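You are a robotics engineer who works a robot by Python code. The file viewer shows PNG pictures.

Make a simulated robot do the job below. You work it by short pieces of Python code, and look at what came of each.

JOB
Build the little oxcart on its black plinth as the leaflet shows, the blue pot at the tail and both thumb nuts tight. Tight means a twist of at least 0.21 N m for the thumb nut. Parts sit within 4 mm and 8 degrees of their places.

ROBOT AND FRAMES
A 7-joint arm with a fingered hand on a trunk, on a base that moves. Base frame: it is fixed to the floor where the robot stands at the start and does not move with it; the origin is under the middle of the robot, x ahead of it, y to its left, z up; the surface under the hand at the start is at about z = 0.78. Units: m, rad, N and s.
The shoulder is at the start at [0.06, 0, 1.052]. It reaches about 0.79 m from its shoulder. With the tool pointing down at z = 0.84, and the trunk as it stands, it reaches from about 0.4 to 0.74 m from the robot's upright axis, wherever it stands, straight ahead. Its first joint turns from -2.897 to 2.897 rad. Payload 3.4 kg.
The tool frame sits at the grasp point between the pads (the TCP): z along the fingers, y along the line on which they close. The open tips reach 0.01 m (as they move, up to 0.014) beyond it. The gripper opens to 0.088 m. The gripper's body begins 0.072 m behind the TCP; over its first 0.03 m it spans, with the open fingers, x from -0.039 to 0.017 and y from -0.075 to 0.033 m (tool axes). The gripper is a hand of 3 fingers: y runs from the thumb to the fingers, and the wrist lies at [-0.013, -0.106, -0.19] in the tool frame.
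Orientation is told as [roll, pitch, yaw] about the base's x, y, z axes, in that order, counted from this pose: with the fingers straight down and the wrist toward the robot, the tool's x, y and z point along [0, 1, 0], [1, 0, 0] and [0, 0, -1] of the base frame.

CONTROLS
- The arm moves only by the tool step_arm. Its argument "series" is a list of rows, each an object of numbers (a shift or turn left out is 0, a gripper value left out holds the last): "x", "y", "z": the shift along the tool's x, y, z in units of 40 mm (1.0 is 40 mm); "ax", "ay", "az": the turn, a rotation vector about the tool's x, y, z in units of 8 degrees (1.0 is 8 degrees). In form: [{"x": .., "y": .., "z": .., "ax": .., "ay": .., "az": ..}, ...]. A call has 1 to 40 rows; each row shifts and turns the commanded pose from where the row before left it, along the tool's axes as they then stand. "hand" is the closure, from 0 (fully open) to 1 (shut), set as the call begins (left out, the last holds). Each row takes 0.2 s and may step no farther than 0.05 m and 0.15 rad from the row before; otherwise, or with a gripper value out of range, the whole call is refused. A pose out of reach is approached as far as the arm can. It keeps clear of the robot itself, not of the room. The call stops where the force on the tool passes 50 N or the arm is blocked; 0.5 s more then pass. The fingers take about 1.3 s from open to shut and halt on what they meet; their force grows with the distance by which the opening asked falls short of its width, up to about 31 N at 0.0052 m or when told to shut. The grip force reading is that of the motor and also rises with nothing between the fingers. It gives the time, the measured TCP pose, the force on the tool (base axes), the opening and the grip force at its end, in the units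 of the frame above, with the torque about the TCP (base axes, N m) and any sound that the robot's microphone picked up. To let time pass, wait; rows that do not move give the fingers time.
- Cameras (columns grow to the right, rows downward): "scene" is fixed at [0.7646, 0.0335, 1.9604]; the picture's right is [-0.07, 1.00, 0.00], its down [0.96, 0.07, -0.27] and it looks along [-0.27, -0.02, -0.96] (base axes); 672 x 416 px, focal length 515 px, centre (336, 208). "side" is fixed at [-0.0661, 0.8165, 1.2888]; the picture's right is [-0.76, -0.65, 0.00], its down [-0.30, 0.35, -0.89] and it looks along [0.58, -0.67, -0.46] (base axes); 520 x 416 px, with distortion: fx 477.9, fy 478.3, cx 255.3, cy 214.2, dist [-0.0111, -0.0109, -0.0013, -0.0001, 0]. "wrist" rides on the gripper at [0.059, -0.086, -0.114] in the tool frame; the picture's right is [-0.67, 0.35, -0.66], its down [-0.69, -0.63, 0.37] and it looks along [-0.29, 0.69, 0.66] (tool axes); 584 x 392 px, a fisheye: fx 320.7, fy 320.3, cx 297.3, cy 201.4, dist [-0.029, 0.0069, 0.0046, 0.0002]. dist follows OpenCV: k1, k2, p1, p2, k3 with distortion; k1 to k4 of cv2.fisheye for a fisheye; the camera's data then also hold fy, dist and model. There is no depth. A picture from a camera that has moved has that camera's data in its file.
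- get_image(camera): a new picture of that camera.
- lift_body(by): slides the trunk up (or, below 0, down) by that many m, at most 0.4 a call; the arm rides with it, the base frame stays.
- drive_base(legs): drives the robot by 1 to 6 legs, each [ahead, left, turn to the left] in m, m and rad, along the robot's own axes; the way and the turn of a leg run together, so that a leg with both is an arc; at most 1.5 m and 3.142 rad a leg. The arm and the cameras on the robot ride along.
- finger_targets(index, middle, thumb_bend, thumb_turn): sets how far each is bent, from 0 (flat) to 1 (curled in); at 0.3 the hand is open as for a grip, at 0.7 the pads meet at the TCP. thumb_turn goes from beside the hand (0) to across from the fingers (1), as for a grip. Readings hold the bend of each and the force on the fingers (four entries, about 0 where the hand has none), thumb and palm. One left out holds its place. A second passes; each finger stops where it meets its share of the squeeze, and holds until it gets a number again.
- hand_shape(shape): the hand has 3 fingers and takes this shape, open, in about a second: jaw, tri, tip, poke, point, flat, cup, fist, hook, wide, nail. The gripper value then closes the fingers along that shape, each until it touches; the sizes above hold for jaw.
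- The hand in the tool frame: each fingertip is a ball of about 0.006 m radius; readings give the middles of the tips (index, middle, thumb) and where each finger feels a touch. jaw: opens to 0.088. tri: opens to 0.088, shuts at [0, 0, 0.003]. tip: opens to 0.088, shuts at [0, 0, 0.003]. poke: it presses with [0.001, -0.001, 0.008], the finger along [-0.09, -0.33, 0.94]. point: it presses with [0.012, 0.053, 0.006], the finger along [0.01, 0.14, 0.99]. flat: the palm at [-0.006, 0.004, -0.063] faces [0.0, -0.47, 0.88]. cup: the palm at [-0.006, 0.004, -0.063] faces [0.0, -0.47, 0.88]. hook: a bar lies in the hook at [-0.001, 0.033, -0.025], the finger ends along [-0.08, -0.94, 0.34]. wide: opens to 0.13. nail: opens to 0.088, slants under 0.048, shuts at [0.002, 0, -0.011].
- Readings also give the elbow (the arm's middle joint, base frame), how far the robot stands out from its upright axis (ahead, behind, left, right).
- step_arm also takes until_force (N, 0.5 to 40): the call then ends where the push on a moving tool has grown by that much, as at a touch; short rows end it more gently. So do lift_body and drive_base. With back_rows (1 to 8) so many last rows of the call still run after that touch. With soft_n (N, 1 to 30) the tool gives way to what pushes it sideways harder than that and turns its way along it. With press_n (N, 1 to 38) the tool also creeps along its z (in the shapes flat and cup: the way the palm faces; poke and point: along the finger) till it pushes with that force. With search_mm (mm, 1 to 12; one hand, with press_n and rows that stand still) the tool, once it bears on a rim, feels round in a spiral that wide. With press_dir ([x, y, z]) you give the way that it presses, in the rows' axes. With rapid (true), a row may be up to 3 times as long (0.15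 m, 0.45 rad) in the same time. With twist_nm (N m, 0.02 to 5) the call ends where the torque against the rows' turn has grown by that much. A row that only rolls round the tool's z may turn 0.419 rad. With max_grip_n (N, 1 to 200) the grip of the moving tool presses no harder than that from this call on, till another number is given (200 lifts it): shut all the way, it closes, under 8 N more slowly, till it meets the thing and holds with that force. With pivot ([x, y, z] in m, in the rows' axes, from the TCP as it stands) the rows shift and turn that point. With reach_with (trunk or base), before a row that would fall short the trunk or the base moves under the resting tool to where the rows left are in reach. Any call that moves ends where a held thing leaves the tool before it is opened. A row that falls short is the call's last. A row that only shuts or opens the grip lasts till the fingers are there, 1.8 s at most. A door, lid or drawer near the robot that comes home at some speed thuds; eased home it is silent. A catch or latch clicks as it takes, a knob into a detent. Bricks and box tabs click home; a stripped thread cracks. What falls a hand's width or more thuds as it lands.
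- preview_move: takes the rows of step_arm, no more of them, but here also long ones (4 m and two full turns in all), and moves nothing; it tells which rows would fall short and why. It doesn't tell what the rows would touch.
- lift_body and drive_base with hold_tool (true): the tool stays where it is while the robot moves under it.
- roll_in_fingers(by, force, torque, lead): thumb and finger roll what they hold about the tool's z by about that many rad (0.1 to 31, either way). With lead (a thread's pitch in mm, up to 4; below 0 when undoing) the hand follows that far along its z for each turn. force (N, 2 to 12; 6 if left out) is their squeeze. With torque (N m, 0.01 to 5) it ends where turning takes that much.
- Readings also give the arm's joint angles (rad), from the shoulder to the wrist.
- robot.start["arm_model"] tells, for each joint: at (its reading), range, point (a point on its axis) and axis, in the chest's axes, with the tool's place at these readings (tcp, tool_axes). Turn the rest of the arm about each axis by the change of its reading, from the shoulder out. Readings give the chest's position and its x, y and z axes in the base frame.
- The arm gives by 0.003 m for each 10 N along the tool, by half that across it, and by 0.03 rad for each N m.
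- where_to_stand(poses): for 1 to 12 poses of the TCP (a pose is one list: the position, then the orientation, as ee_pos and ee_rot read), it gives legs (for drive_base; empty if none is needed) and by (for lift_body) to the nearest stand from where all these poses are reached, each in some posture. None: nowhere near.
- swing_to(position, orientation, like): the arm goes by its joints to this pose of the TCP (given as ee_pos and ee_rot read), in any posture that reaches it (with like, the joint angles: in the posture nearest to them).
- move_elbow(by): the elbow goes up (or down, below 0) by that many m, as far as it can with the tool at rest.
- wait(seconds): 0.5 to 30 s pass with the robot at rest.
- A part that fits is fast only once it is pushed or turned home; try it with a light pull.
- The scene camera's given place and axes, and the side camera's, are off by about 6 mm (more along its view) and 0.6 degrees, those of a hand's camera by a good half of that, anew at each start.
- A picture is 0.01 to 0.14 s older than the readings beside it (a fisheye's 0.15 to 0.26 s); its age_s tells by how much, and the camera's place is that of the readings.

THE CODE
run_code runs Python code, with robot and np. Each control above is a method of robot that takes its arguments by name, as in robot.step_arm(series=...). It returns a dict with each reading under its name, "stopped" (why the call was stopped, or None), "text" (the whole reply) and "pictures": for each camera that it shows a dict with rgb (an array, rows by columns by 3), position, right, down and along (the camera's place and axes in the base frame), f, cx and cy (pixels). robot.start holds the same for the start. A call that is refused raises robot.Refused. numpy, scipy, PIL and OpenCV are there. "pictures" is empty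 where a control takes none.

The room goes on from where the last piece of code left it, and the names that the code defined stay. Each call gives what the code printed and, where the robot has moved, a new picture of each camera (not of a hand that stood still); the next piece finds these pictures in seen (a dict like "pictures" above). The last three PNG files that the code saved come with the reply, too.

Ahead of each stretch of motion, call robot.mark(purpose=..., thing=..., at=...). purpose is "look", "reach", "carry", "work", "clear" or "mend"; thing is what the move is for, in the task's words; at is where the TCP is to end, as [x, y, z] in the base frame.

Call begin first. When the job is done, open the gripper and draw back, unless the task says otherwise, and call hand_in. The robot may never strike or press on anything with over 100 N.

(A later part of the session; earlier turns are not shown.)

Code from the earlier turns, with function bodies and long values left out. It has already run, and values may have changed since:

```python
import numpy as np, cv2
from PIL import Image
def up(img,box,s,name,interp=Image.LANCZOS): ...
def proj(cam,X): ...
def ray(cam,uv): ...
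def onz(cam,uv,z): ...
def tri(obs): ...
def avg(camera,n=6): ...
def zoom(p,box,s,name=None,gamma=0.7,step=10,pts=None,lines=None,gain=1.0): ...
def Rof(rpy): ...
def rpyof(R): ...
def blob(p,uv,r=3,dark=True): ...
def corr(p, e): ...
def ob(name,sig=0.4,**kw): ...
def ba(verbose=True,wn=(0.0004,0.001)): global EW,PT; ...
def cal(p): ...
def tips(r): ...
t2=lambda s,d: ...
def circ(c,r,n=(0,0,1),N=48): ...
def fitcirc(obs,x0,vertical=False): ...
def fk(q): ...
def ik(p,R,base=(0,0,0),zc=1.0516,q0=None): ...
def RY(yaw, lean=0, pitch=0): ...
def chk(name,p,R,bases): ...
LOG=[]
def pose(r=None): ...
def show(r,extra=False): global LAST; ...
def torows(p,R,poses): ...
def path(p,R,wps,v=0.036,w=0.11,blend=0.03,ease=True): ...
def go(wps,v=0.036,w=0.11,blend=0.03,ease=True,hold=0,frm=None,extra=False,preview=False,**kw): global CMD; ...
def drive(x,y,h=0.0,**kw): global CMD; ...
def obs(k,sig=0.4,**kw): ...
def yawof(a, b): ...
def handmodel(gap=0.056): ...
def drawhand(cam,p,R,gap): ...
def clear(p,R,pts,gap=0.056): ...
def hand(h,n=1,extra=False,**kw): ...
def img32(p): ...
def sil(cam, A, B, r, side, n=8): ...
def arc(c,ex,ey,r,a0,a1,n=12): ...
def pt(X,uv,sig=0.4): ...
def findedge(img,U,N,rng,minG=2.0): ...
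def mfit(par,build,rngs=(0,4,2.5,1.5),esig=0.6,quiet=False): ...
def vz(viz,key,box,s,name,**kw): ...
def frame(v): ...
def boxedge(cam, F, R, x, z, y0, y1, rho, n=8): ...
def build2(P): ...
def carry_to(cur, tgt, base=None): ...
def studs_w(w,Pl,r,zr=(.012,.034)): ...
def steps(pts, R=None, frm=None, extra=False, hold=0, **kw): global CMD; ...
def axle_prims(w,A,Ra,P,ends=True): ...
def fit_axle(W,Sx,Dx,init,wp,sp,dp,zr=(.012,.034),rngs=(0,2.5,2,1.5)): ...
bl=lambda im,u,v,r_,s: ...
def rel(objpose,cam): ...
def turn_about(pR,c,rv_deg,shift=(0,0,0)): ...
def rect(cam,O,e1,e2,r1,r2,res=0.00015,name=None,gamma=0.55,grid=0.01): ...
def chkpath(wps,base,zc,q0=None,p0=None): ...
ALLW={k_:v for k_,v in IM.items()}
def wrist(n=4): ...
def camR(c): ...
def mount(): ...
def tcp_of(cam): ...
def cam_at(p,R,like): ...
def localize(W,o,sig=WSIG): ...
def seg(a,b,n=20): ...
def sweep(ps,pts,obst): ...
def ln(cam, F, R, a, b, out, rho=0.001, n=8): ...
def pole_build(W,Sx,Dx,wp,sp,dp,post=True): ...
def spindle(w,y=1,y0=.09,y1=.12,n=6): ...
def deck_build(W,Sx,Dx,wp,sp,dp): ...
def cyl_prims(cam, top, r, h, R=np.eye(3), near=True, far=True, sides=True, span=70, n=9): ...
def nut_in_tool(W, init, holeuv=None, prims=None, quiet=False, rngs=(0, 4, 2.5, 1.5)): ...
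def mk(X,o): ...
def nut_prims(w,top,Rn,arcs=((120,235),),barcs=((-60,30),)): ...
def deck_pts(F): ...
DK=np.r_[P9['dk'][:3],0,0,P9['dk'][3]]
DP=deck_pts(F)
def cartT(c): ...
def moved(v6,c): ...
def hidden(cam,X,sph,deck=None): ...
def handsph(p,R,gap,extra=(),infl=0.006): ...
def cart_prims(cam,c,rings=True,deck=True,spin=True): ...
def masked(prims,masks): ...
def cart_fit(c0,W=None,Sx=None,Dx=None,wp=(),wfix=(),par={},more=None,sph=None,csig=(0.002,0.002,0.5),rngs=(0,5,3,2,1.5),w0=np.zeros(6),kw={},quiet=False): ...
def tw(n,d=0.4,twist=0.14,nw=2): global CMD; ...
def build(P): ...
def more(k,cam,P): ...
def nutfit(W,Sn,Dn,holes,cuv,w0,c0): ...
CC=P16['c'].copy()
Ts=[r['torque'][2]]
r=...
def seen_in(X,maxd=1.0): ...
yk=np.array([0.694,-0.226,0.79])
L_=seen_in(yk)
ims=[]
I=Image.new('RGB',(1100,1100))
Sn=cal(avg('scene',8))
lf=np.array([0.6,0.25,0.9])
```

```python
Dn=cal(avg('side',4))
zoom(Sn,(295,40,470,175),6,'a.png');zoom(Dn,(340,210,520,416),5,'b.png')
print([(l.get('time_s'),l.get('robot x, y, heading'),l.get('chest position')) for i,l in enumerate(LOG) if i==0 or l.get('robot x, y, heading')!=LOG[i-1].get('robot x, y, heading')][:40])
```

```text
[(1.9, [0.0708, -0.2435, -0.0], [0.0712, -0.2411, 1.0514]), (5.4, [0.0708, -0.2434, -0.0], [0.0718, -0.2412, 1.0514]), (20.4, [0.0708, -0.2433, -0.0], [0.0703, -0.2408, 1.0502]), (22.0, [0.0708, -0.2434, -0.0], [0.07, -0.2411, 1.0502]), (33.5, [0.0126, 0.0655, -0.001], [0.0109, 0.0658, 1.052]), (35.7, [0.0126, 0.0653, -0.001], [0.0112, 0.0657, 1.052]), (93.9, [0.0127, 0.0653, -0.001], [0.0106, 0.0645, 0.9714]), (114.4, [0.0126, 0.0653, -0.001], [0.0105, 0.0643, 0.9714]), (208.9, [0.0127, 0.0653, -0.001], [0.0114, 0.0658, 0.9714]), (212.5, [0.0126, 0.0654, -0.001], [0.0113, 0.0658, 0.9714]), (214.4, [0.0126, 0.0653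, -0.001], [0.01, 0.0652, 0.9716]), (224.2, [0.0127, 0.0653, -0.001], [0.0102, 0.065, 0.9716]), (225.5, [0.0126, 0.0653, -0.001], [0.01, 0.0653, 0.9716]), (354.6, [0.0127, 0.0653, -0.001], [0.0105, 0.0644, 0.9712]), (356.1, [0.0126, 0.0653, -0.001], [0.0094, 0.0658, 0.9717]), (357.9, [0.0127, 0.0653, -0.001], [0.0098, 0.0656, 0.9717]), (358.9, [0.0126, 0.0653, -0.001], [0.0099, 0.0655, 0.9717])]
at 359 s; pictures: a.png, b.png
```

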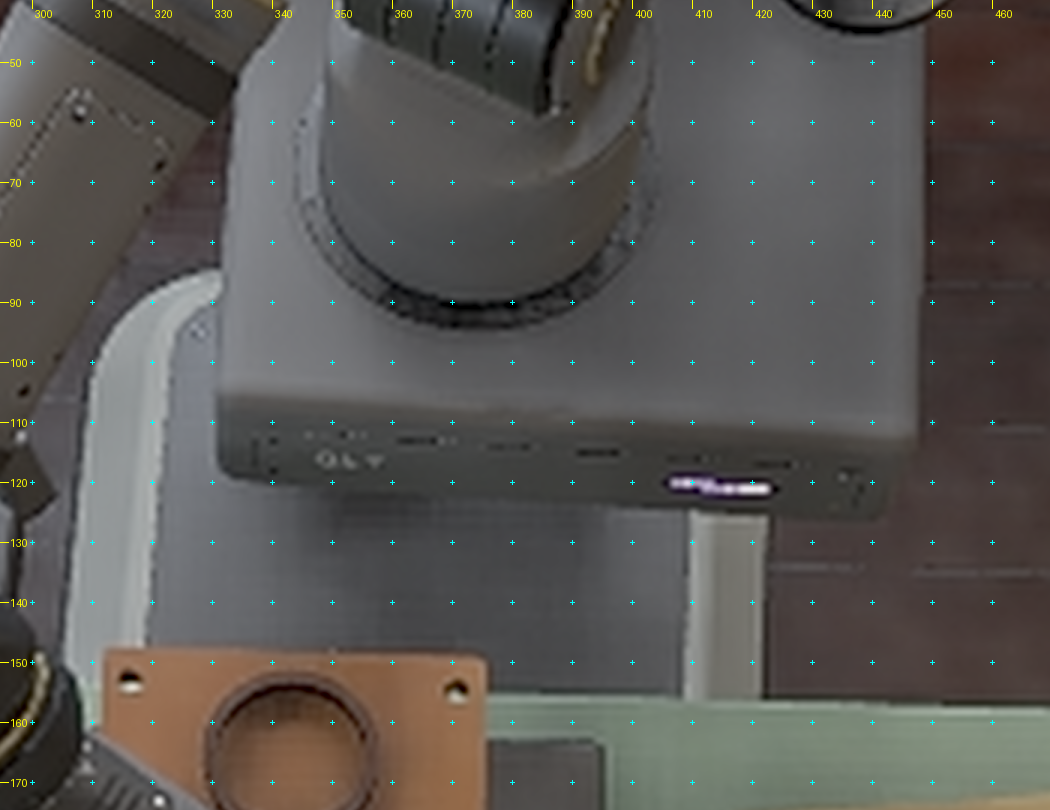

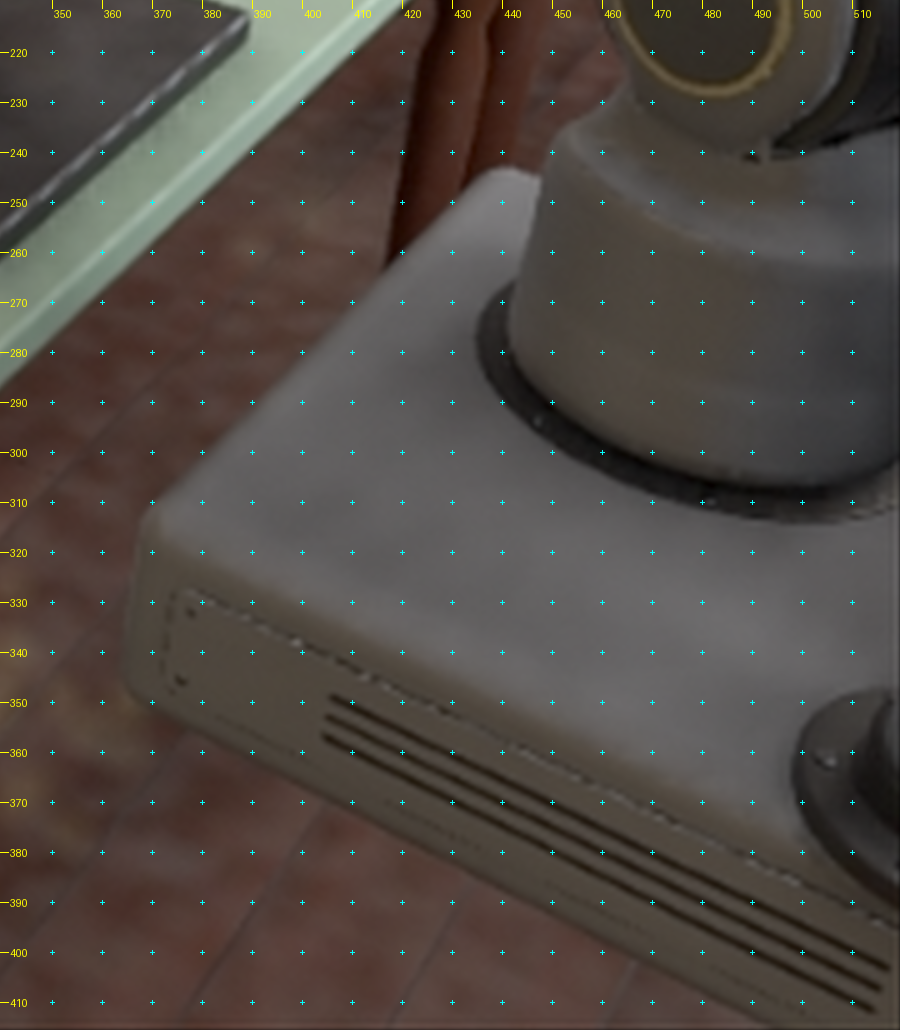

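```python
print(tri([(Sn,(447,112)),(Dn,(367,314))]),tri([(Sn,(331,106)),(Dn,(437,241))]),tri([(Sn,(441,126)),(Dn,(364,348))]))
print(onz(Sn,[(400,155.5),(250,151.5),(460,157.5)],0.779) if True else None)
```

```text
(array([0.1799, 0.2522, 0.8098]), [array([0.58, 0.97]), array([ 1.75, -0.32])]) (array([ 0.1843, -0.0322,  0.8117]), [array([0.19, 0.43]), array([ 0.58, -0.16])]) (array([0.1808, 0.2501, 0.7366]), [array([-0.02, -0.03]), array([-0.06,  0.01])])
[[ 0.287   0.1443  0.779 ]
 [ 0.3038 -0.2231  0.779 ]
 [ 0.2814  0.2905  0.779 ]]
at 359 s; pictures: none, as the robot has not moved
```

```python
p,R=pose();CMD=None
robot.mark(purpose='clear',thing='second thumb nut',at=[0.47,-0.035,0.97])
r=hand(0.55,n=1)
r=go([(p+[0,0,0.035],R),(np.array([0.49,-0.035,0.965]),RY(25))],frm=(p,R),blend=0.02,w=0.13)
robot.mark(purpose='reach',thing='yoke',at=[0.694,-0.226,0.789])
r=drive(0.08,-0.12)
Ry=RY(-88.2);yk=np.array([0.694,-0.226,0.79]);hov=yk+0.002*Ry[:,0]+[0,-0.002,0.03]
wps=[(np.array([0.66,-0.228,0.91]),RY(-60)),(hov+[0,0,0.03],Ry),(hov,Ry)]
go(wps,preview=True,w=0.14)
```

```text
t 360.3 stop None pos [0.434, -0.0338, 0.9135] rpy [ 0.29 -0.11 60.16] F [-0.7, 0.0, 0.2] T [-0.02, 0.01, 0.0] gap 0.0391 grip 0.2 q [ 0.43  0.21 -0.13  1.86  0.73  1.22 -1.92]
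t 362.4 stop None pos [0.4903, -0.0344, 0.965] rpy [-0.06  0.29 24.58] F [0.9, 0.7, 0.6] T [0.02, -0.03, -0.03] gap 0.0392 grip 0.1 q [ 0.32  0.1  -0.12  1.81  0.65  0.89 -1.2 ]
  rows 8 err mm [0.3 0.6 0. ] deg [-0.17  0.24 -0.42]
t 364.1 stop None pos [0.5582, -0.2202, 0.9639] rpy [-0.17  0.17 24.58] F [-0.3, -0.5, 0.0] T [-0.02, -0.04, -0.01] gap 0.0392 grip 0.1 q [ 0.32  0.1  -0.12  1.81  0.65  0.89 -1.2 ]
  base [0.0764, -0.1223, -0.003] chest [0.0782, -0.1206, 0.9721]
17 every row is in reach
fingertips at the last pose, as now bent (base frame): [[0.702, -0.255, 0.817], [0.687, -0.256, 0.817], [0.695, -0.202, 0.818]]
at 364 s; pictures: scene, wrist, side
```

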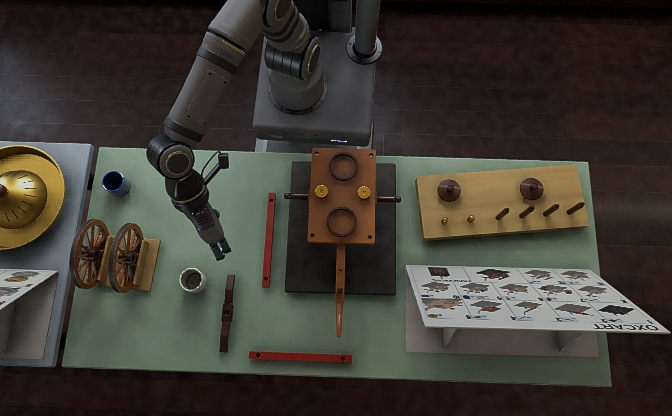

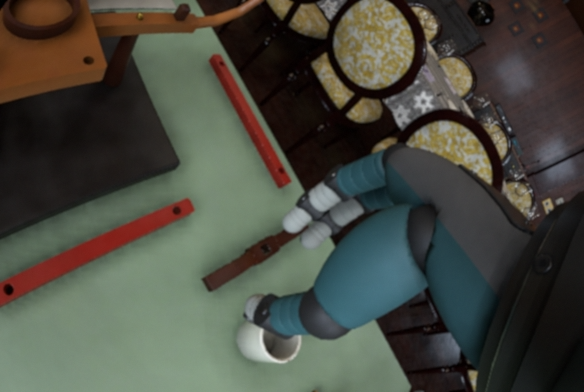

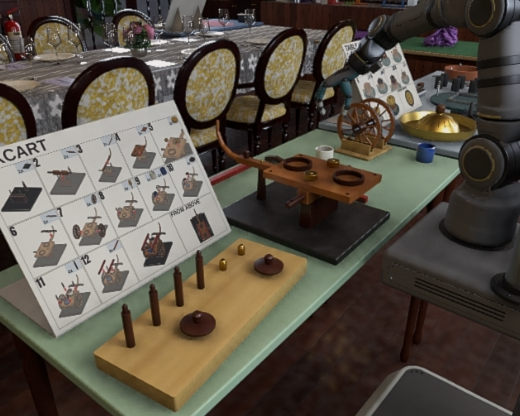

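```python
k,W=wrist();WPEG=W;print(k);Sn=cal(avg('scene',8));Dn=cal(avg('side',8));SCART,DCART=Sn,Dn
Pc,viz=cart_fit(CC,None,Sn,Dn,csig=(0.001,0.001,0.3),more=lambda k,cam,P:[pt(cartT(P['c'])[0](DP[n]),blob(Sn,uv,3),0.4) for n,uv in (('3',(312.3,235)),('4',(369.5,237)))] if k=='S' else []);CC=Pc['c'].copy()
r=go(wps,w=0.14,hold=2)
k,W=wrist();Sn=cal(avg('scene',4));Dn=cal(avg('side',4))
zoom(W,(0,0,584,392),2,'a.png',step=0)
u=proj(W,yk[None])[0];print(u)
zoom(W,(u[0]-70,u[1]-60,u[0]+70,u[1]+60),8,'b.png',pts=[u])
zoom(Sn,(195,262,265,362),10,'c.png')
```

```text
W53
S [0.11, 0.25, -0.04, 0.01, 0.12, -0.05, 0.14, -0.1, 0.69, -0.4, 0.2, -1.0, -0.92, -0.66, [-0.1, 0.1], [-0.1, 0.4]]
D [-0.2, -0.31, -0.62, 0.16, -0.74, 0.08, -0.16, 1.84, 0.06, -0.05]
  c [-0.0062  0.008  -0.4393] +- [0.0001 0.0001 0.0838]
t 368.6 stop None pos [0.6961, -0.2272, 0.8196] rpy [ -0.29  -0.17 -88.24] F [-0.5, -0.1, -0.4] T [-0.01, 0.0, 0.01] gap 0.0392 grip 0.0 q [-0.23  1.06 -0.51  0.9  -0.22  1.21  1.59]
  rows 19 err mm [ 0.1  0.7 -0.4] deg [-0.18  0.28 -0.04]
[249.6072 276.5298]
at 369 s; pictures: scene, wrist, side, a.png, b.png, c.png
```

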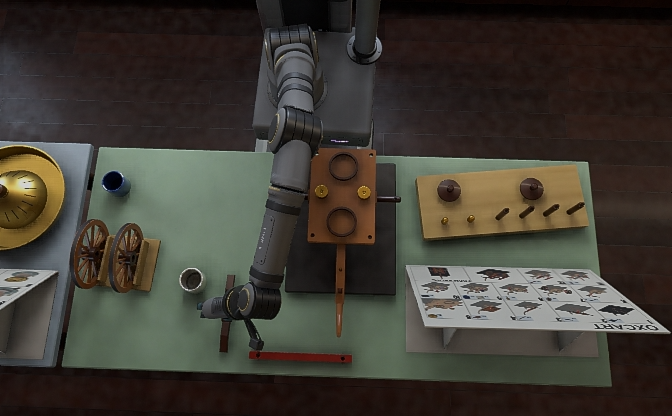

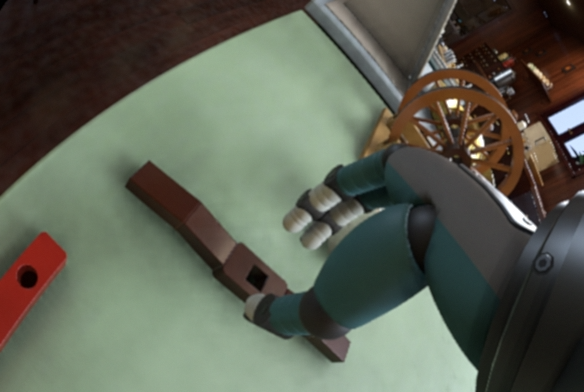

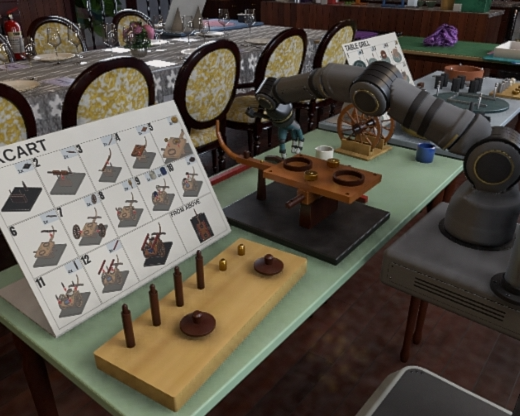

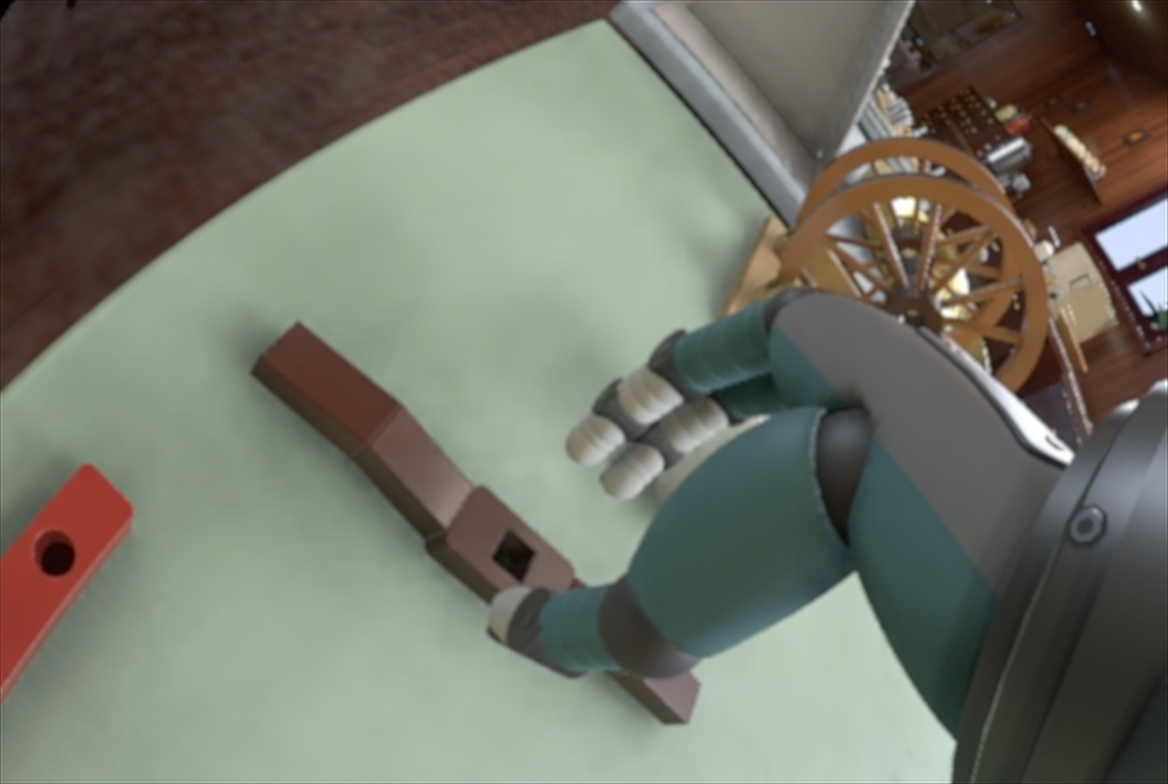

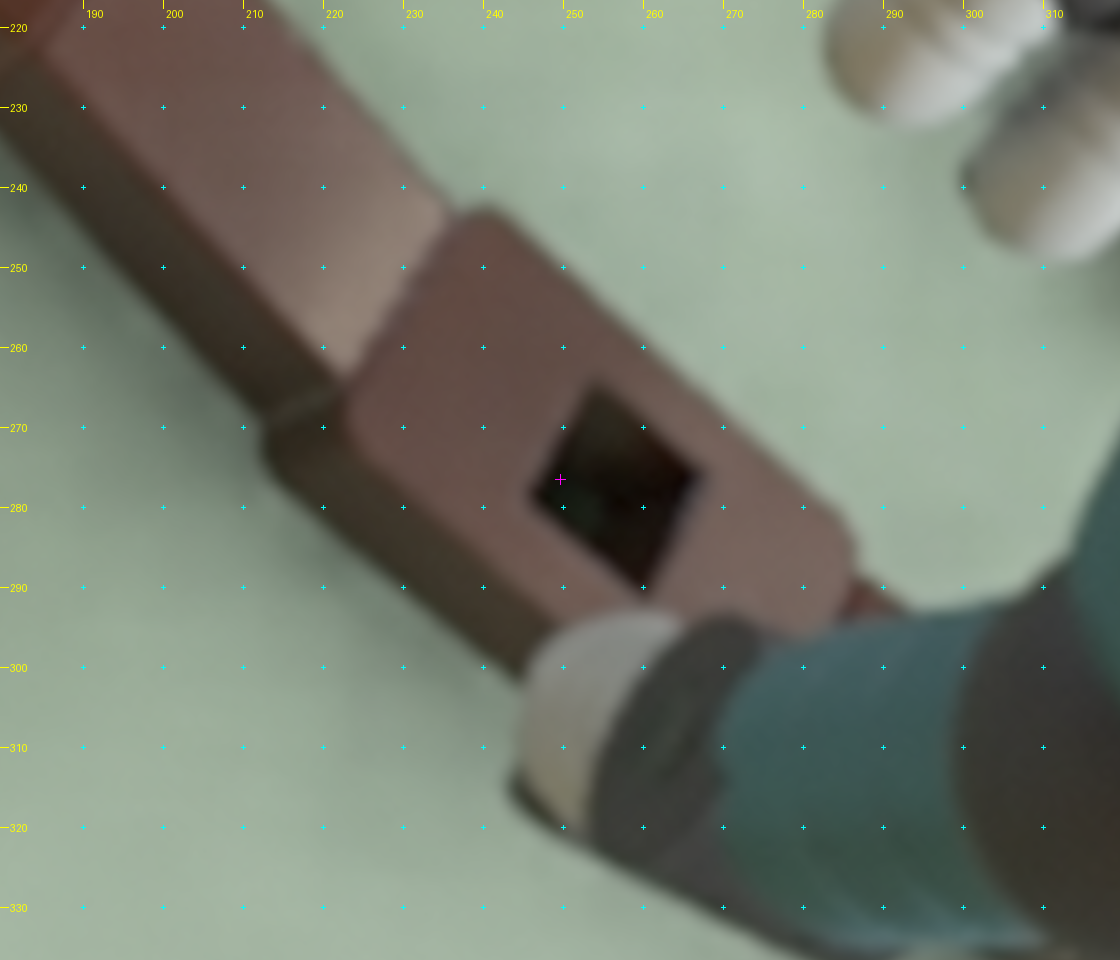

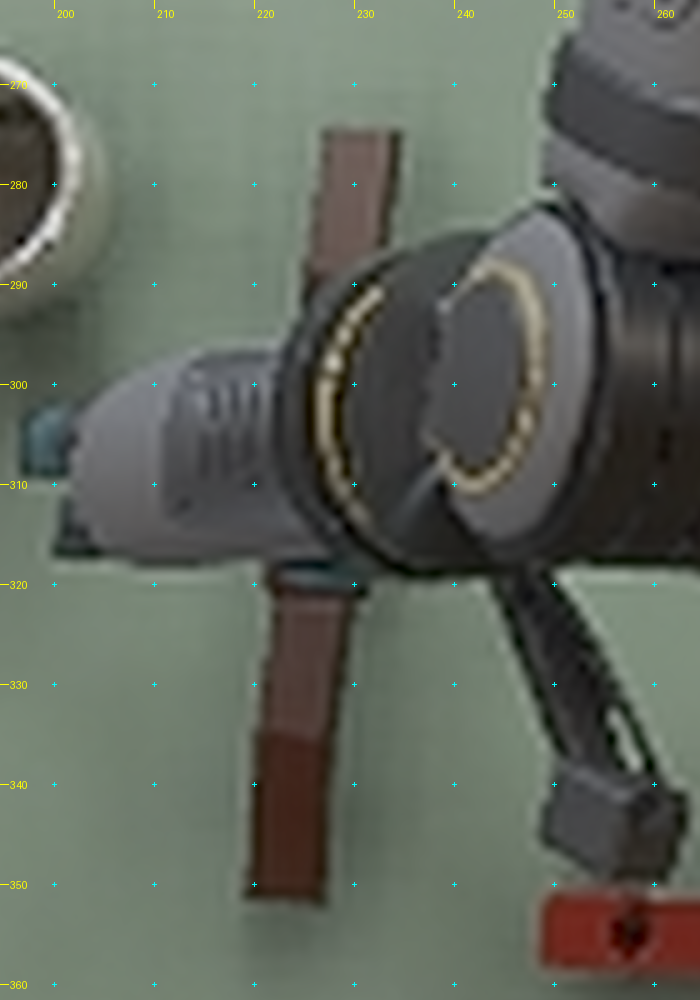

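```python
WY=W
zoom(W,(115,150,235,250),9,'a.png');zoom(W,(290,315,360,370),12,'b.png')
W2=cal(ALLW['W2']);zoom(W2,(0,20,160,130),7,'c.png')
print(proj(W,np.array([PT['r2a'],PT['tab2']])),blob(W,(28,276),14))
```

```text
[[ 21.7835 273.0377]
 [299.9351   8.9175]] (np.float64(27.62), np.float64(277.33))
at 369 s; pictures: a.png, b.png, c.png
```

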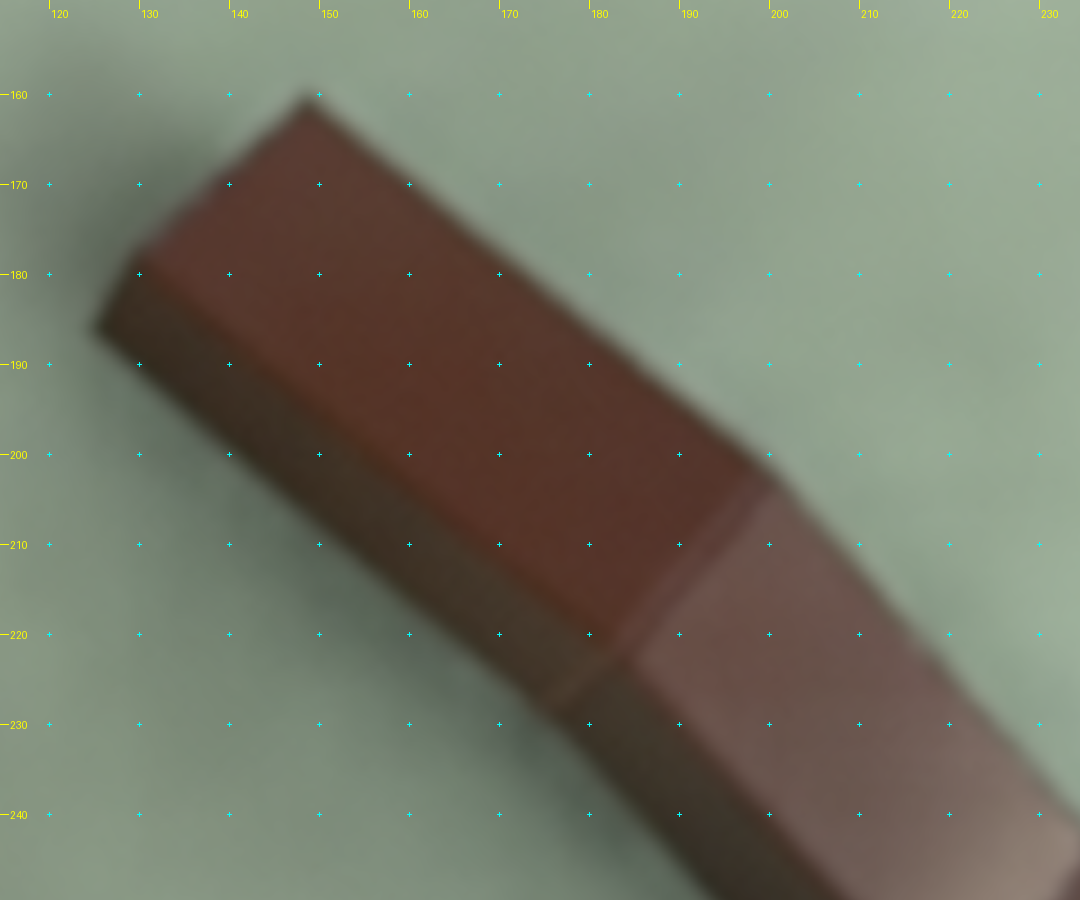

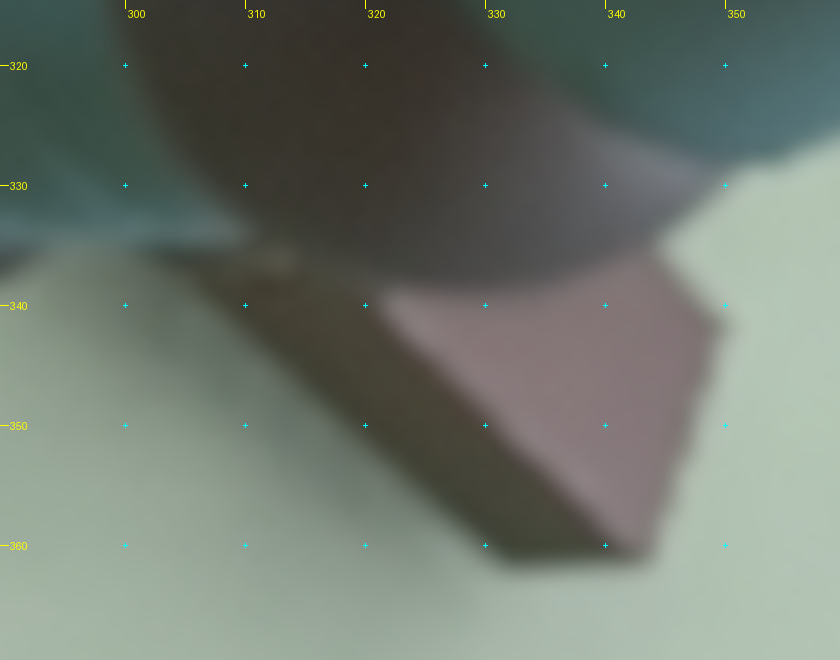

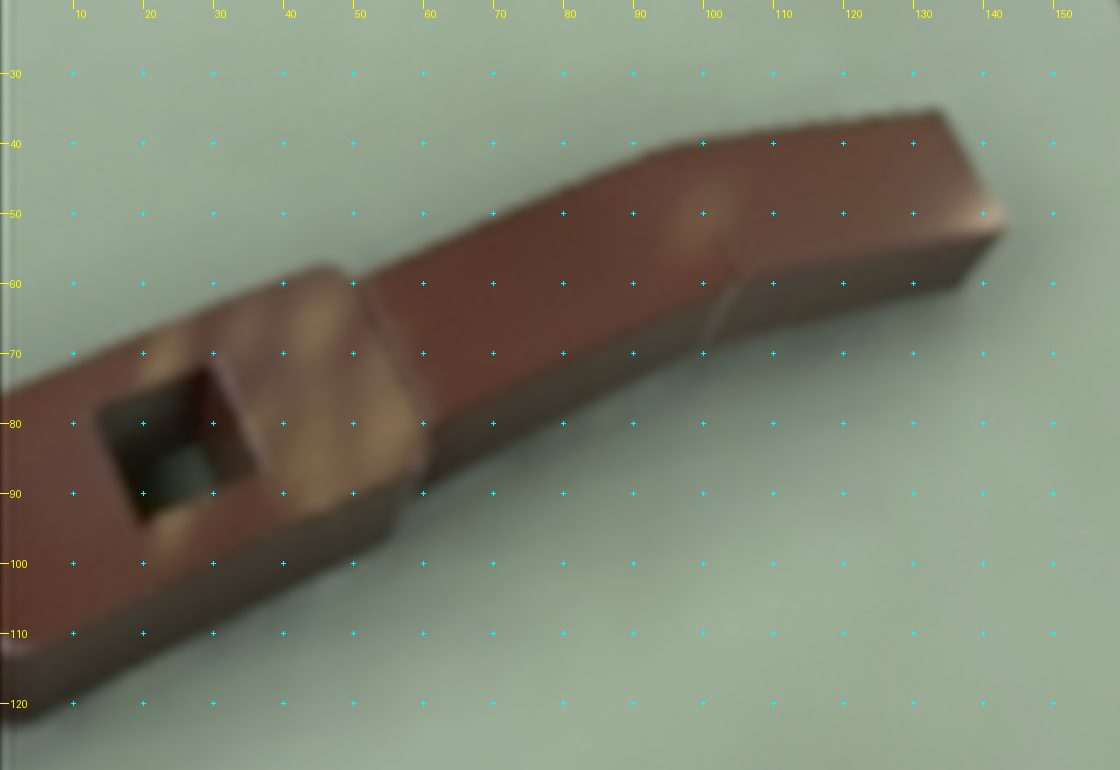

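```python
def yoke_pts(Y):
    d={}
    for sx,nx in ((1,'+'),(-1,'-')):
        for sy,ny in ((1,'+'),(-1,'-')):
            d['h'+nx+ny]=(sx*Y['hh'],sy*Y['hh'],0);d['pt'+nx+ny]=(sx*Y['px'],sy*Y['aw'],Y['pz']);d['pb'+nx+ny]=(sx*Y['px'],sy*Y['aw'],Y['pzb'])
            d['et'+nx+ny]=(sx*Y['ex'],sy*Y['aw'],Y['ez']);d['eb'+nx+ny]=(sx*Y['exb'],sy*Y['aw'],Y['ezb'])
    return d
oW={'h+-':(254,263.7),'h--':(268.3,275.4),'h-+':(260.2,291.7),'h++':(245.2,278.2),'et+-':(148.8,159.9),'et++':(130,177.7),'eb++':(124.3,186),'pt+-':(199.7,201.6),'pt++':(183.8,222.3),'pb++':(176,228.8),'et--':(350.5,341.6),'et-+':(343.8,361.9),'eb-+':(331.3,362)}
oW2={'h++':(29.8,70.7),'h-+':(12.8,78),'h--':(19.8,94.7),'h+-':(37.3,87.2),'et++':(133.8,34.8),'et+-':(143.5,52),'eb+-':(136.7,60.8),'pt++':(96,40),'pt+-':(105.5,59.3),'pb+-':(100,69.3)}
def build(P):
    w=corr(WY,P['w']);w2=corr(W2,P['w2']);F,Rf=frame(np.r_[P['y'][:3],0,0,P['y'][3]]);Q=yoke_pts(P);p,R=tcp_of(w)
    pw=[pt(F(*Q[n]),uv,0.6) for n,uv in oW.items()]+[pt(PT['r2a'],(27.6,276.8),1.0),pt(PT['tab2'],(303,9.5),2.0)]
    pw+=[ln(w,F,Rf,(-.015,-P['bw'],0),(.015,-P['bw'],0),(0,-1,1),rho=0.0005),ln(w,F,Rf,(-.005,P['bw'],-P['bh']),(.015,P['bw'],-P['bh']),(0,1,-1),rho=0.0005)]
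    p2=[pt(F(*Q[n]),uv,0.6) for n,uv in oW2.items()]+[ln(w2,F,Rf,(-.01,P['bw'],0),(.015,P['bw'],0),(0,1,1),rho=0.0005),ln(w2,F,Rf,(-.01,-P['bw'],-P['bh']),(.015,-P['bw'],-P['bh']),(0,-1,-1),rho=0.0005)]
    ps=[pt(F(0,0,0),(226.5,312),0.4),pt(F(P['ex'],0,P['ez']),(223,351),0.6),pt(F(-P['ex'],0,P['ez']),(230.3,274.7),0.6)]
    return [('W',w,pw),('W2',w2,p2),('S',SCART,ps)]
ws=[.002,.002,.002,.003,.003,.003]
PY,viz=mfit(dict(w=(np.zeros(6),[.003]*6),w2=(np.zeros(6),ws),y=(np.array([0.6941,-0.2261,0.790,1.8]),[0.001,0.001,0.001,1]),hh=(0.0052,0.002),aw=(0.0075,0.002),px=(0.052,0.005),pz=(0.006,0.005),pzb=(-0.003,0.005),ex=(0.087,0.005),ez=(0,0.005),exb=(0.085,0.005),ezb=(-0.008,0.005),bw=(0.011,0.002),bh=(0.011,0.002)),build)
w=corr(WY,PY['w']);p,R=tcp_of(w);print(p,np.degrees(rpyof(R)),'vs cmd',p-CMD[0],'in tool',R.T@(PY['y'][:3]-p))
vz(viz,'W',(115,150,360,370),4.5,'a.png')
```

```text
W [[0.0, -0.2], [-0.1, 0.6], [-0.3, -0.2], [-0.2, 0.8], [0.3, 0.3], [-0.2, 0.0], [-0.0, 0.4], [0.7, 0.0], [-0.3, -0.4], [-0.3, -0.4], [-0.1, 0.1], [0.1, -0.5], [0.4, 0.1], [-0.1, -0.6], [-0.5, -0.1], -0.05, 0.0]
W2 [[0.5, 0.2], [-0.0, 0.3], [0.0, 0.0], [0.0, -0.5], [0.2, 0.1], [0.1, -0.1], [0.2, 0.2], [-0.5, 0.1], [-0.0, 0.0], [-0.3, -0.2], -0.0, -0.01]
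S [[-0.1, 0.2], [-0.6, 0.8], [0.1, -0.4]]
  w [-0.0034 -0.0011 -0.0003 -0.0007  0.0002 -0.0009] +- [0.0008 0.0005 0.0007 0.0025 0.0027 0.0022]
  w2 [-0.001  -0.0014  0.0003 -0.0003 -0.0002  0.0004] +- [0.001  0.0009 0.0009 0.0026 0.0028 0.0028]
  y [ 0.6938 -0.2266  0.7904  1.6497] +- [0.0004 0.0005 0.0009 0.1488]
  hh 0.0056 +- 0.0001
  aw 0.0078 +- 0.0001
  px 0.0503 +- 0.0003
  pz 0.0051 +- 0.0004
  pzb -0.0055 +- 0.0005
  ex 0.085 +- 0.0005
  ez -0.0016 +- 0.0004
  exb 0.0854 +- 0.0005
  ezb -0.0129 +- 0.0005
  bw 0.0109 +- 0.0002
  bh 0.0127 +- 0.0006
[ 0.6982 -0.2269  0.8183] [ -0.2786  -0.1396 -88.2237] vs cmd [ 0.0022  0.001  -0.0017] in tool [-0.0043 -0.0005  0.0279]
at 369 s; pictures: a.png
```

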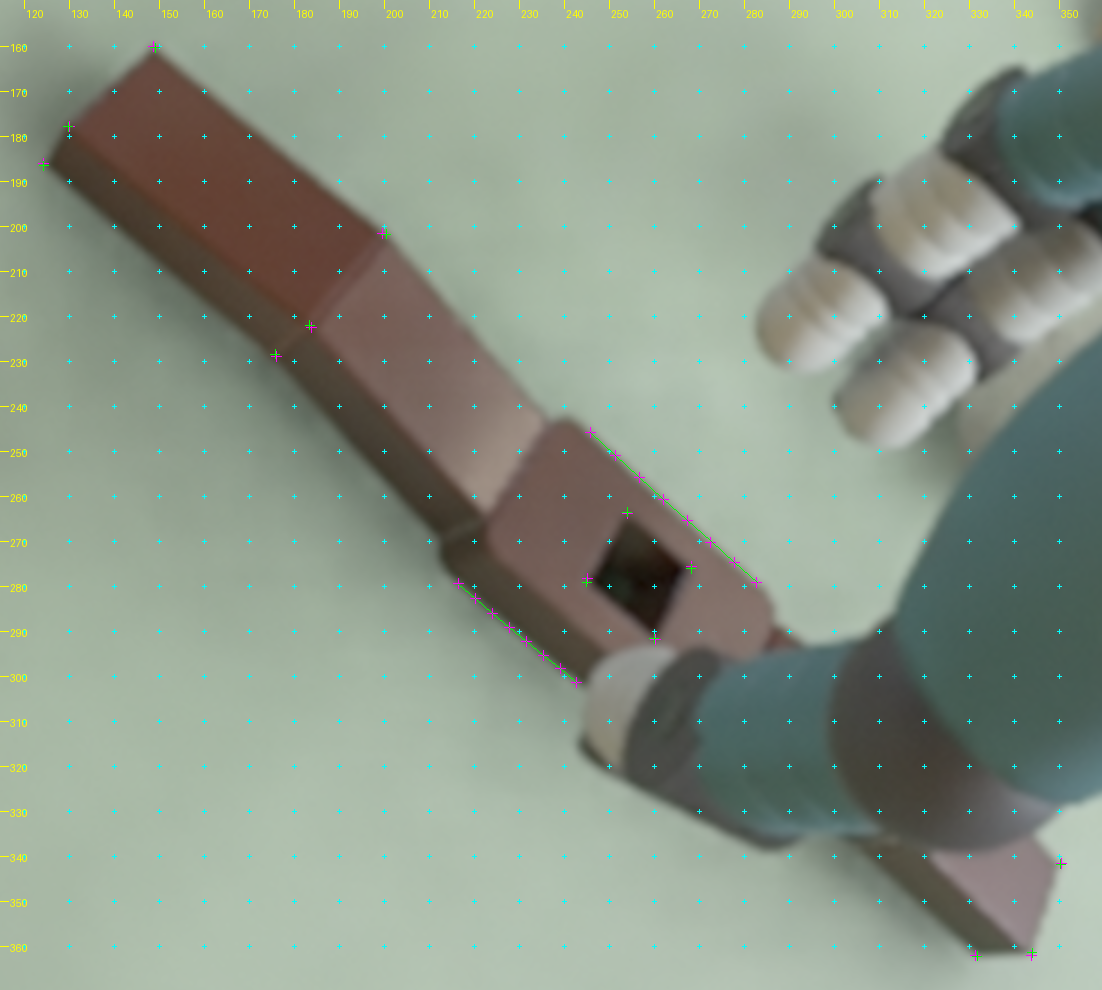

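```python
p0,Rc=CMD;tg=p0+Rc@np.array([-0.0032,-0.0008,0.0287])
r=go([(np.r_[tg[:2],tg[2]+0.014],Rc),(tg,Rc)],v=0.009,blend=0.004,until_force=3.5,hold=1)
if not r['stopped']:
    r=hand(1.0,n=2,max_grip_n=20);print(r['finger forces'],r['fingertips'],r['touch'],r.get('mean force'))
k,W=wrist()
zoom(W,(115,130,400,370),4,'a.png')
```

```text
t 370.3 stop None pos [0.6937, -0.229, 0.7919] rpy [ -0.29  -0.17 -88.24] F [-0.6, 1.0, 1.0] T [-0.01, -0.01, 0.0] gap 0.0392 grip 0.0 q [-0.24  1.09 -0.51  0.95 -0.22  1.15  1.62]
  rows 6 err mm [ 0.9 -1.8  0.6] deg [-0.18  0.28 -0.04]
t 372.2 stop None pos [0.6941, -0.2287, 0.791] rpy [ -0.29  -0.17 -88.24] F [-0.3, -0.5, 0.2] T [0.01, 0.0, 0.06] gap 0.0157 grip 20.3 q [-0.24  1.09 -0.51  0.94 -0.22  1.15  1.62]
[12.5, 6.3, 0.1, 0.0, 18.8, 0.0] [[0.0039, 0.0131, 0.0027], [-0.0102, 0.0125, 0.0029], [0.0007, -0.0161, 0.0021]] [[0.0046, 0.0096, 0.0026], [-0.0109, 0.0089, 0.0032], [0.001, -0.0124, 0.0022]] [0.01, 0.06, 0.27]
at 372 s; pictures: scene, wrist, side, a.png
```

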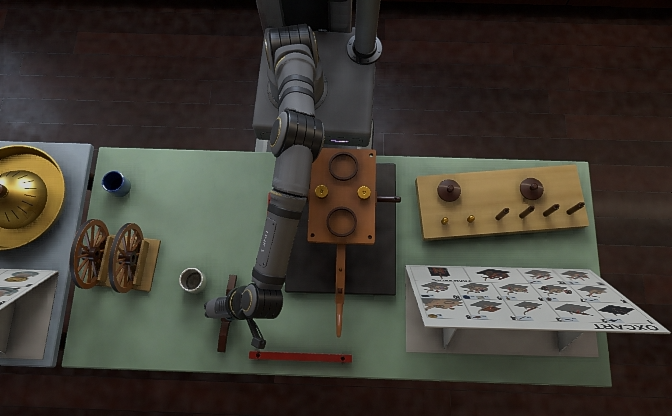

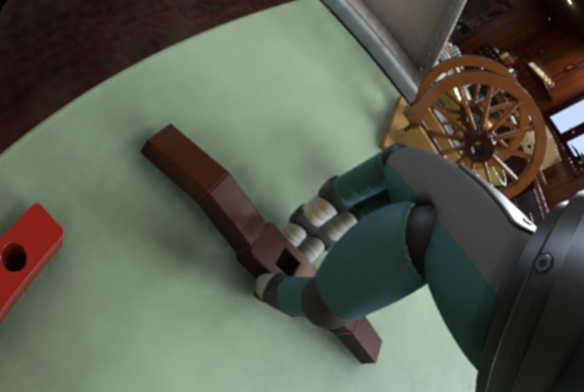

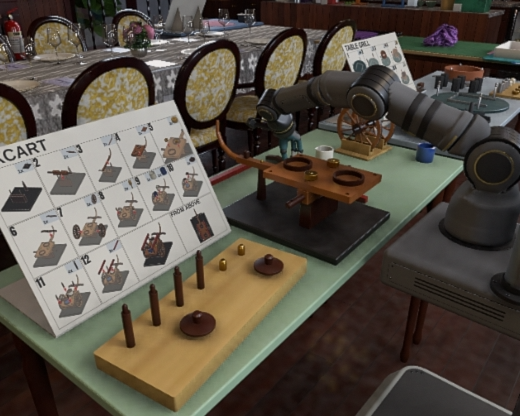

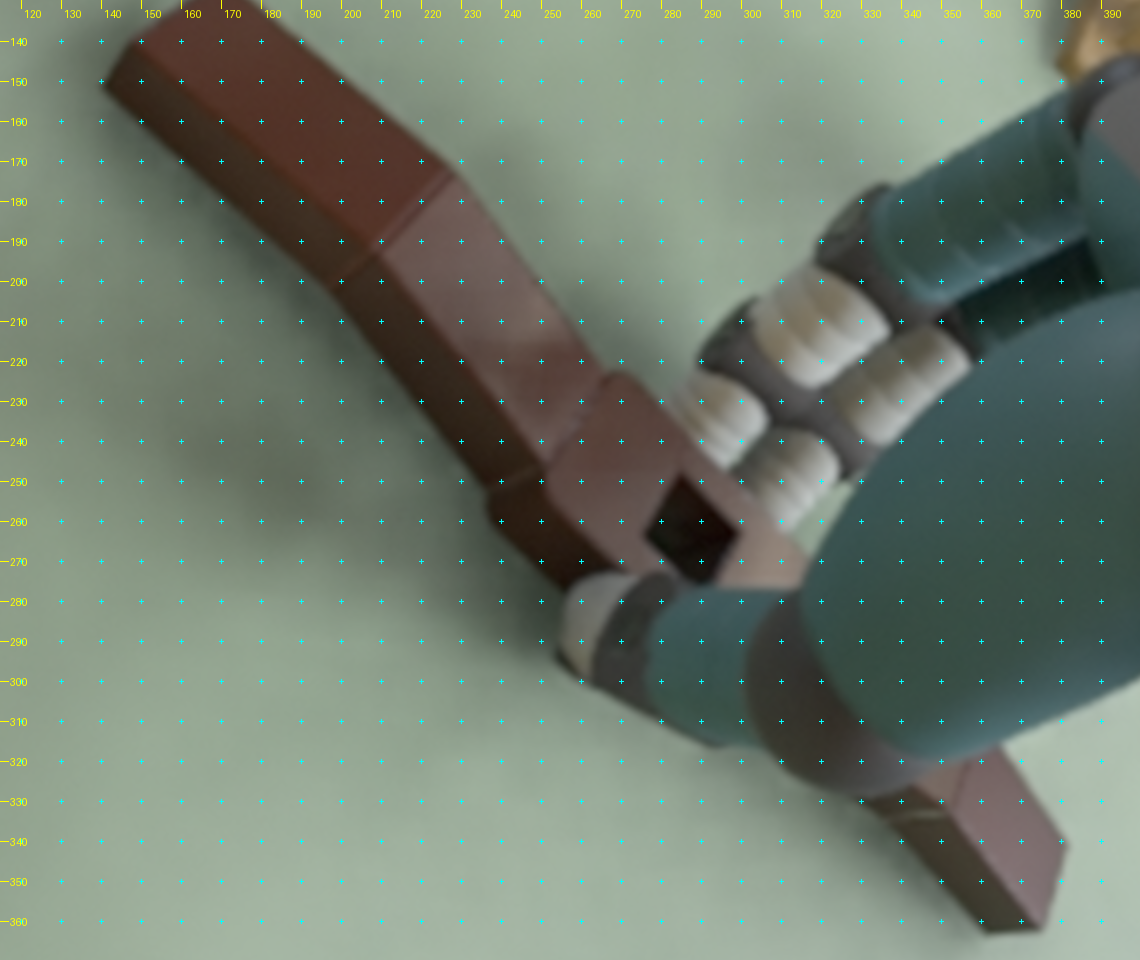

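```python
WYG=W
zoom(SCART,(325,260,355,305),20,'a.png');zoom(DCART,(228,140,272,172),24,'b.png');zoom(WPEG,(120,0,270,60),7,'c.png')
```

```text
at 372 s; pictures: a.png, b.png, c.png
```

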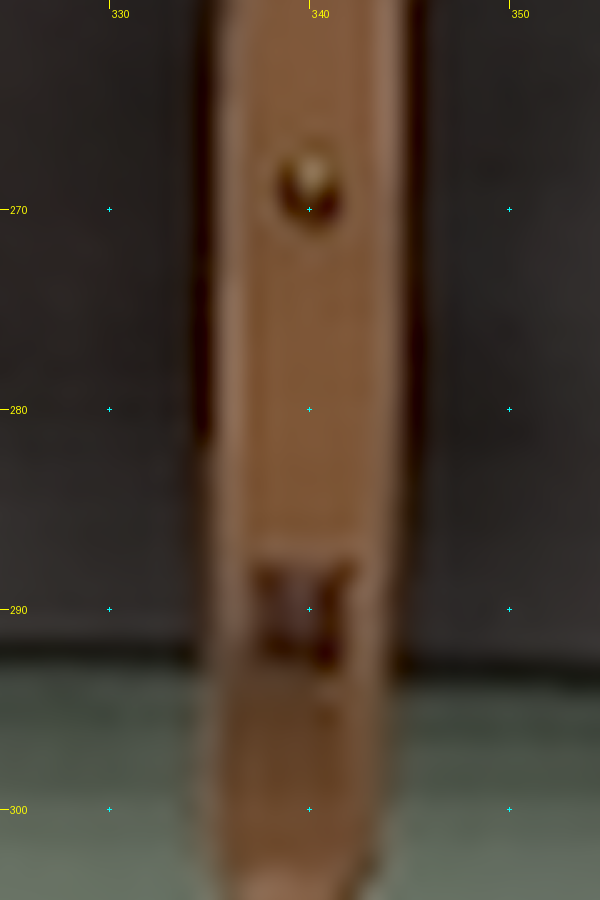

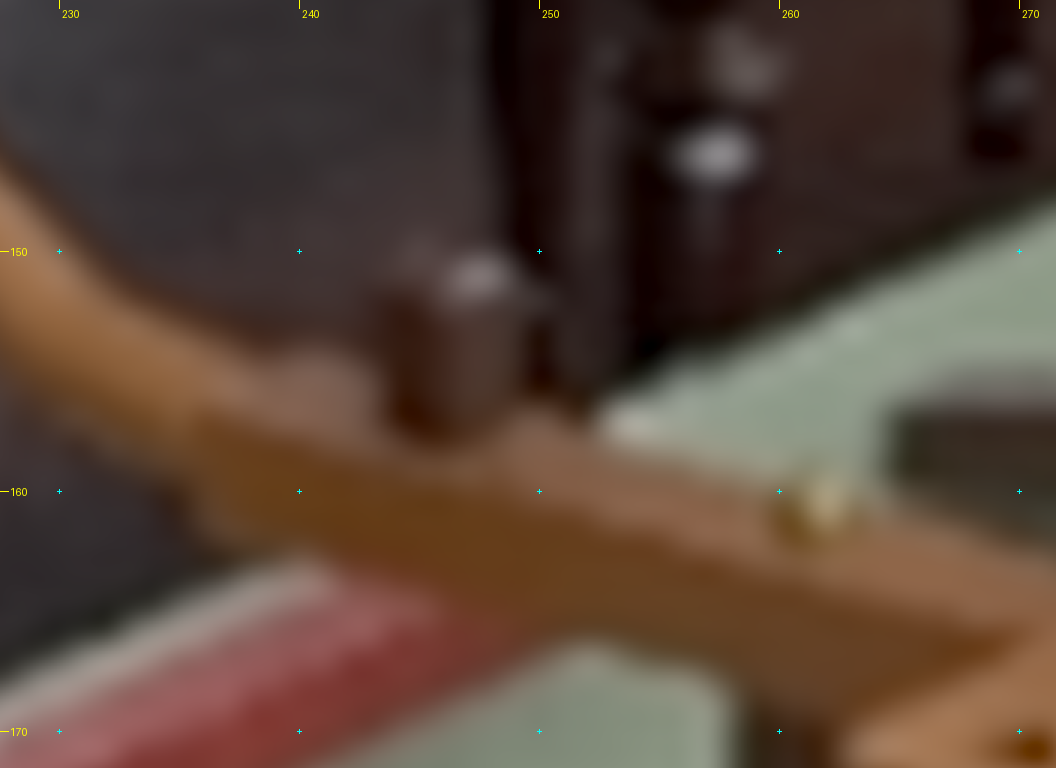

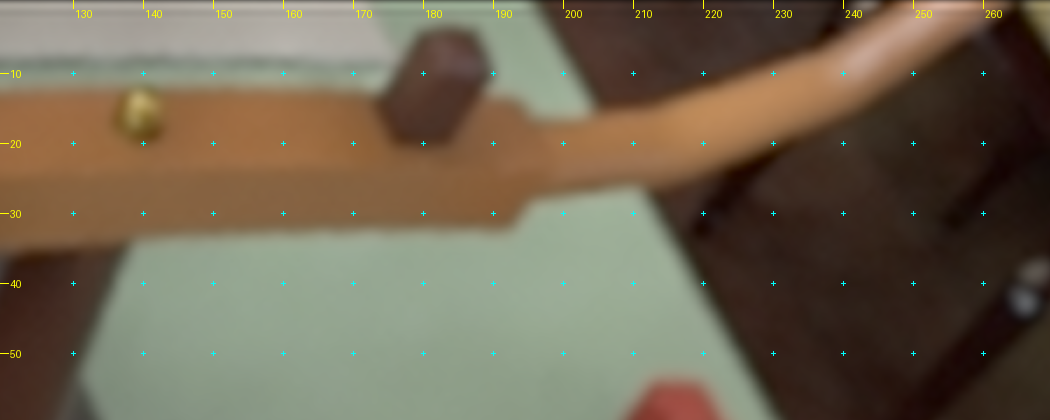

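```python
PEG,res=tri([(SCART,(339.5,289.6)),(DCART,(246.5,151.3))]);print(PEG,res,tri([(SCART,(339.5,289.6)),(DCART,(246.5,151.3)),(WPEG,(184,8))]))
T,Rz=cartT(CC);print(T([0.646,0.0155,0.906]))
R2=RY(2.8);tg=np.array([PEG[0]+0.0005,PEG[1]-0.0005,0.929]);p0,Rc=CMD
wps=[(p0+[0,0,0.06],Rc),(np.array([0.665,-0.17,0.945]),RY(-35)),(np.array([0.642,-0.06,0.965]),R2),(tg+[0,0,0.03],R2),(tg,R2)]
ps=go(wps,preview=True,w=0.12,blend=0.025)
ypts=np.array([(x,y,0.01) for x in np.linspace(-.087,.087,12) for y in (-.01,.01)])
horn=np.array([T([0.646+x,0.0155+0.055*x,0.885+z]) for x,z in [(0.02,0),(0.04,0.008),(0.06,0.025),(0.075,0.05),(0.087,0.081)]])
deckp=np.array([frame(moved(DK,CC))[0](x,y,0.012) for x in np.linspace(-.1,.105,10) for y in np.linspace(-.07,.07,8)])
polep=np.array([T([x,0.0155-(0.646-x)*0.055,0.895]) for x in np.linspace(0.54,0.66,10)])
print(sweep(ps,ypts,dict(horn=horn,deck=deckp,pole=polep,pot=np.array([[0.631,-0.307,0.827]]))))
print([clear(p,R,horn,0.02)[0] for p,R in ps])
```

```text
[0.6382 0.0218 0.9046] [array([-0.04, -0.05]), array([-0.06,  0.01])] (array([0.6377, 0.0221, 0.9045]), [array([ 0.13, -0.26]), array([0.  , 0.14]), array([0.73, 0.06])])
[0.6398 0.0219 0.906 ]
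19 every row is in reach
fingertips at the last pose, as now bent (base frame): [[0.652, 0.025, 0.926], [0.653, 0.011, 0.926], [0.623, 0.02, 0.927]]
{'horn': [257, 248, 238, 223, 203, 183, 164, 147, 131, 116, 96, 79, 62, 56, 62, 67, 65, 50, 36], 'deck': [215, 200, 190, 189, 188, 185, 180, 174, 167, 157, 142, 127, 115, 105, 99, 96, 94, 90, 88], 'pole': [259, 250, 240, 229, 215, 198, 179, 162, 146, 130, 108, 86, 69, 60, 58, 58, 55, 39, 25], 'pot': [75, 68, 71, 75, 80, 87, 94, 103, 113, 123, 134, 147, 162, 178, 196, 223, 252, 263, 257]}
[np.float64(108.9), np.float64(116.6), np.float64(127.9), np.float64(116.7), np.float64(110.4), np.float64(109.6), np.float64(114.1), np.float64(123.1), np.float64(135.6), np.float64(148.4), np.float64(156.0), np.float64(152.4), np.float64(136.1), np.float64(117.7), np.float64(100.9), np.float64(75.9), np.float64(58.0), np.float64(47.2), np.float64(34.9)]
at 372 s; pictures: scene, wrist, side
```

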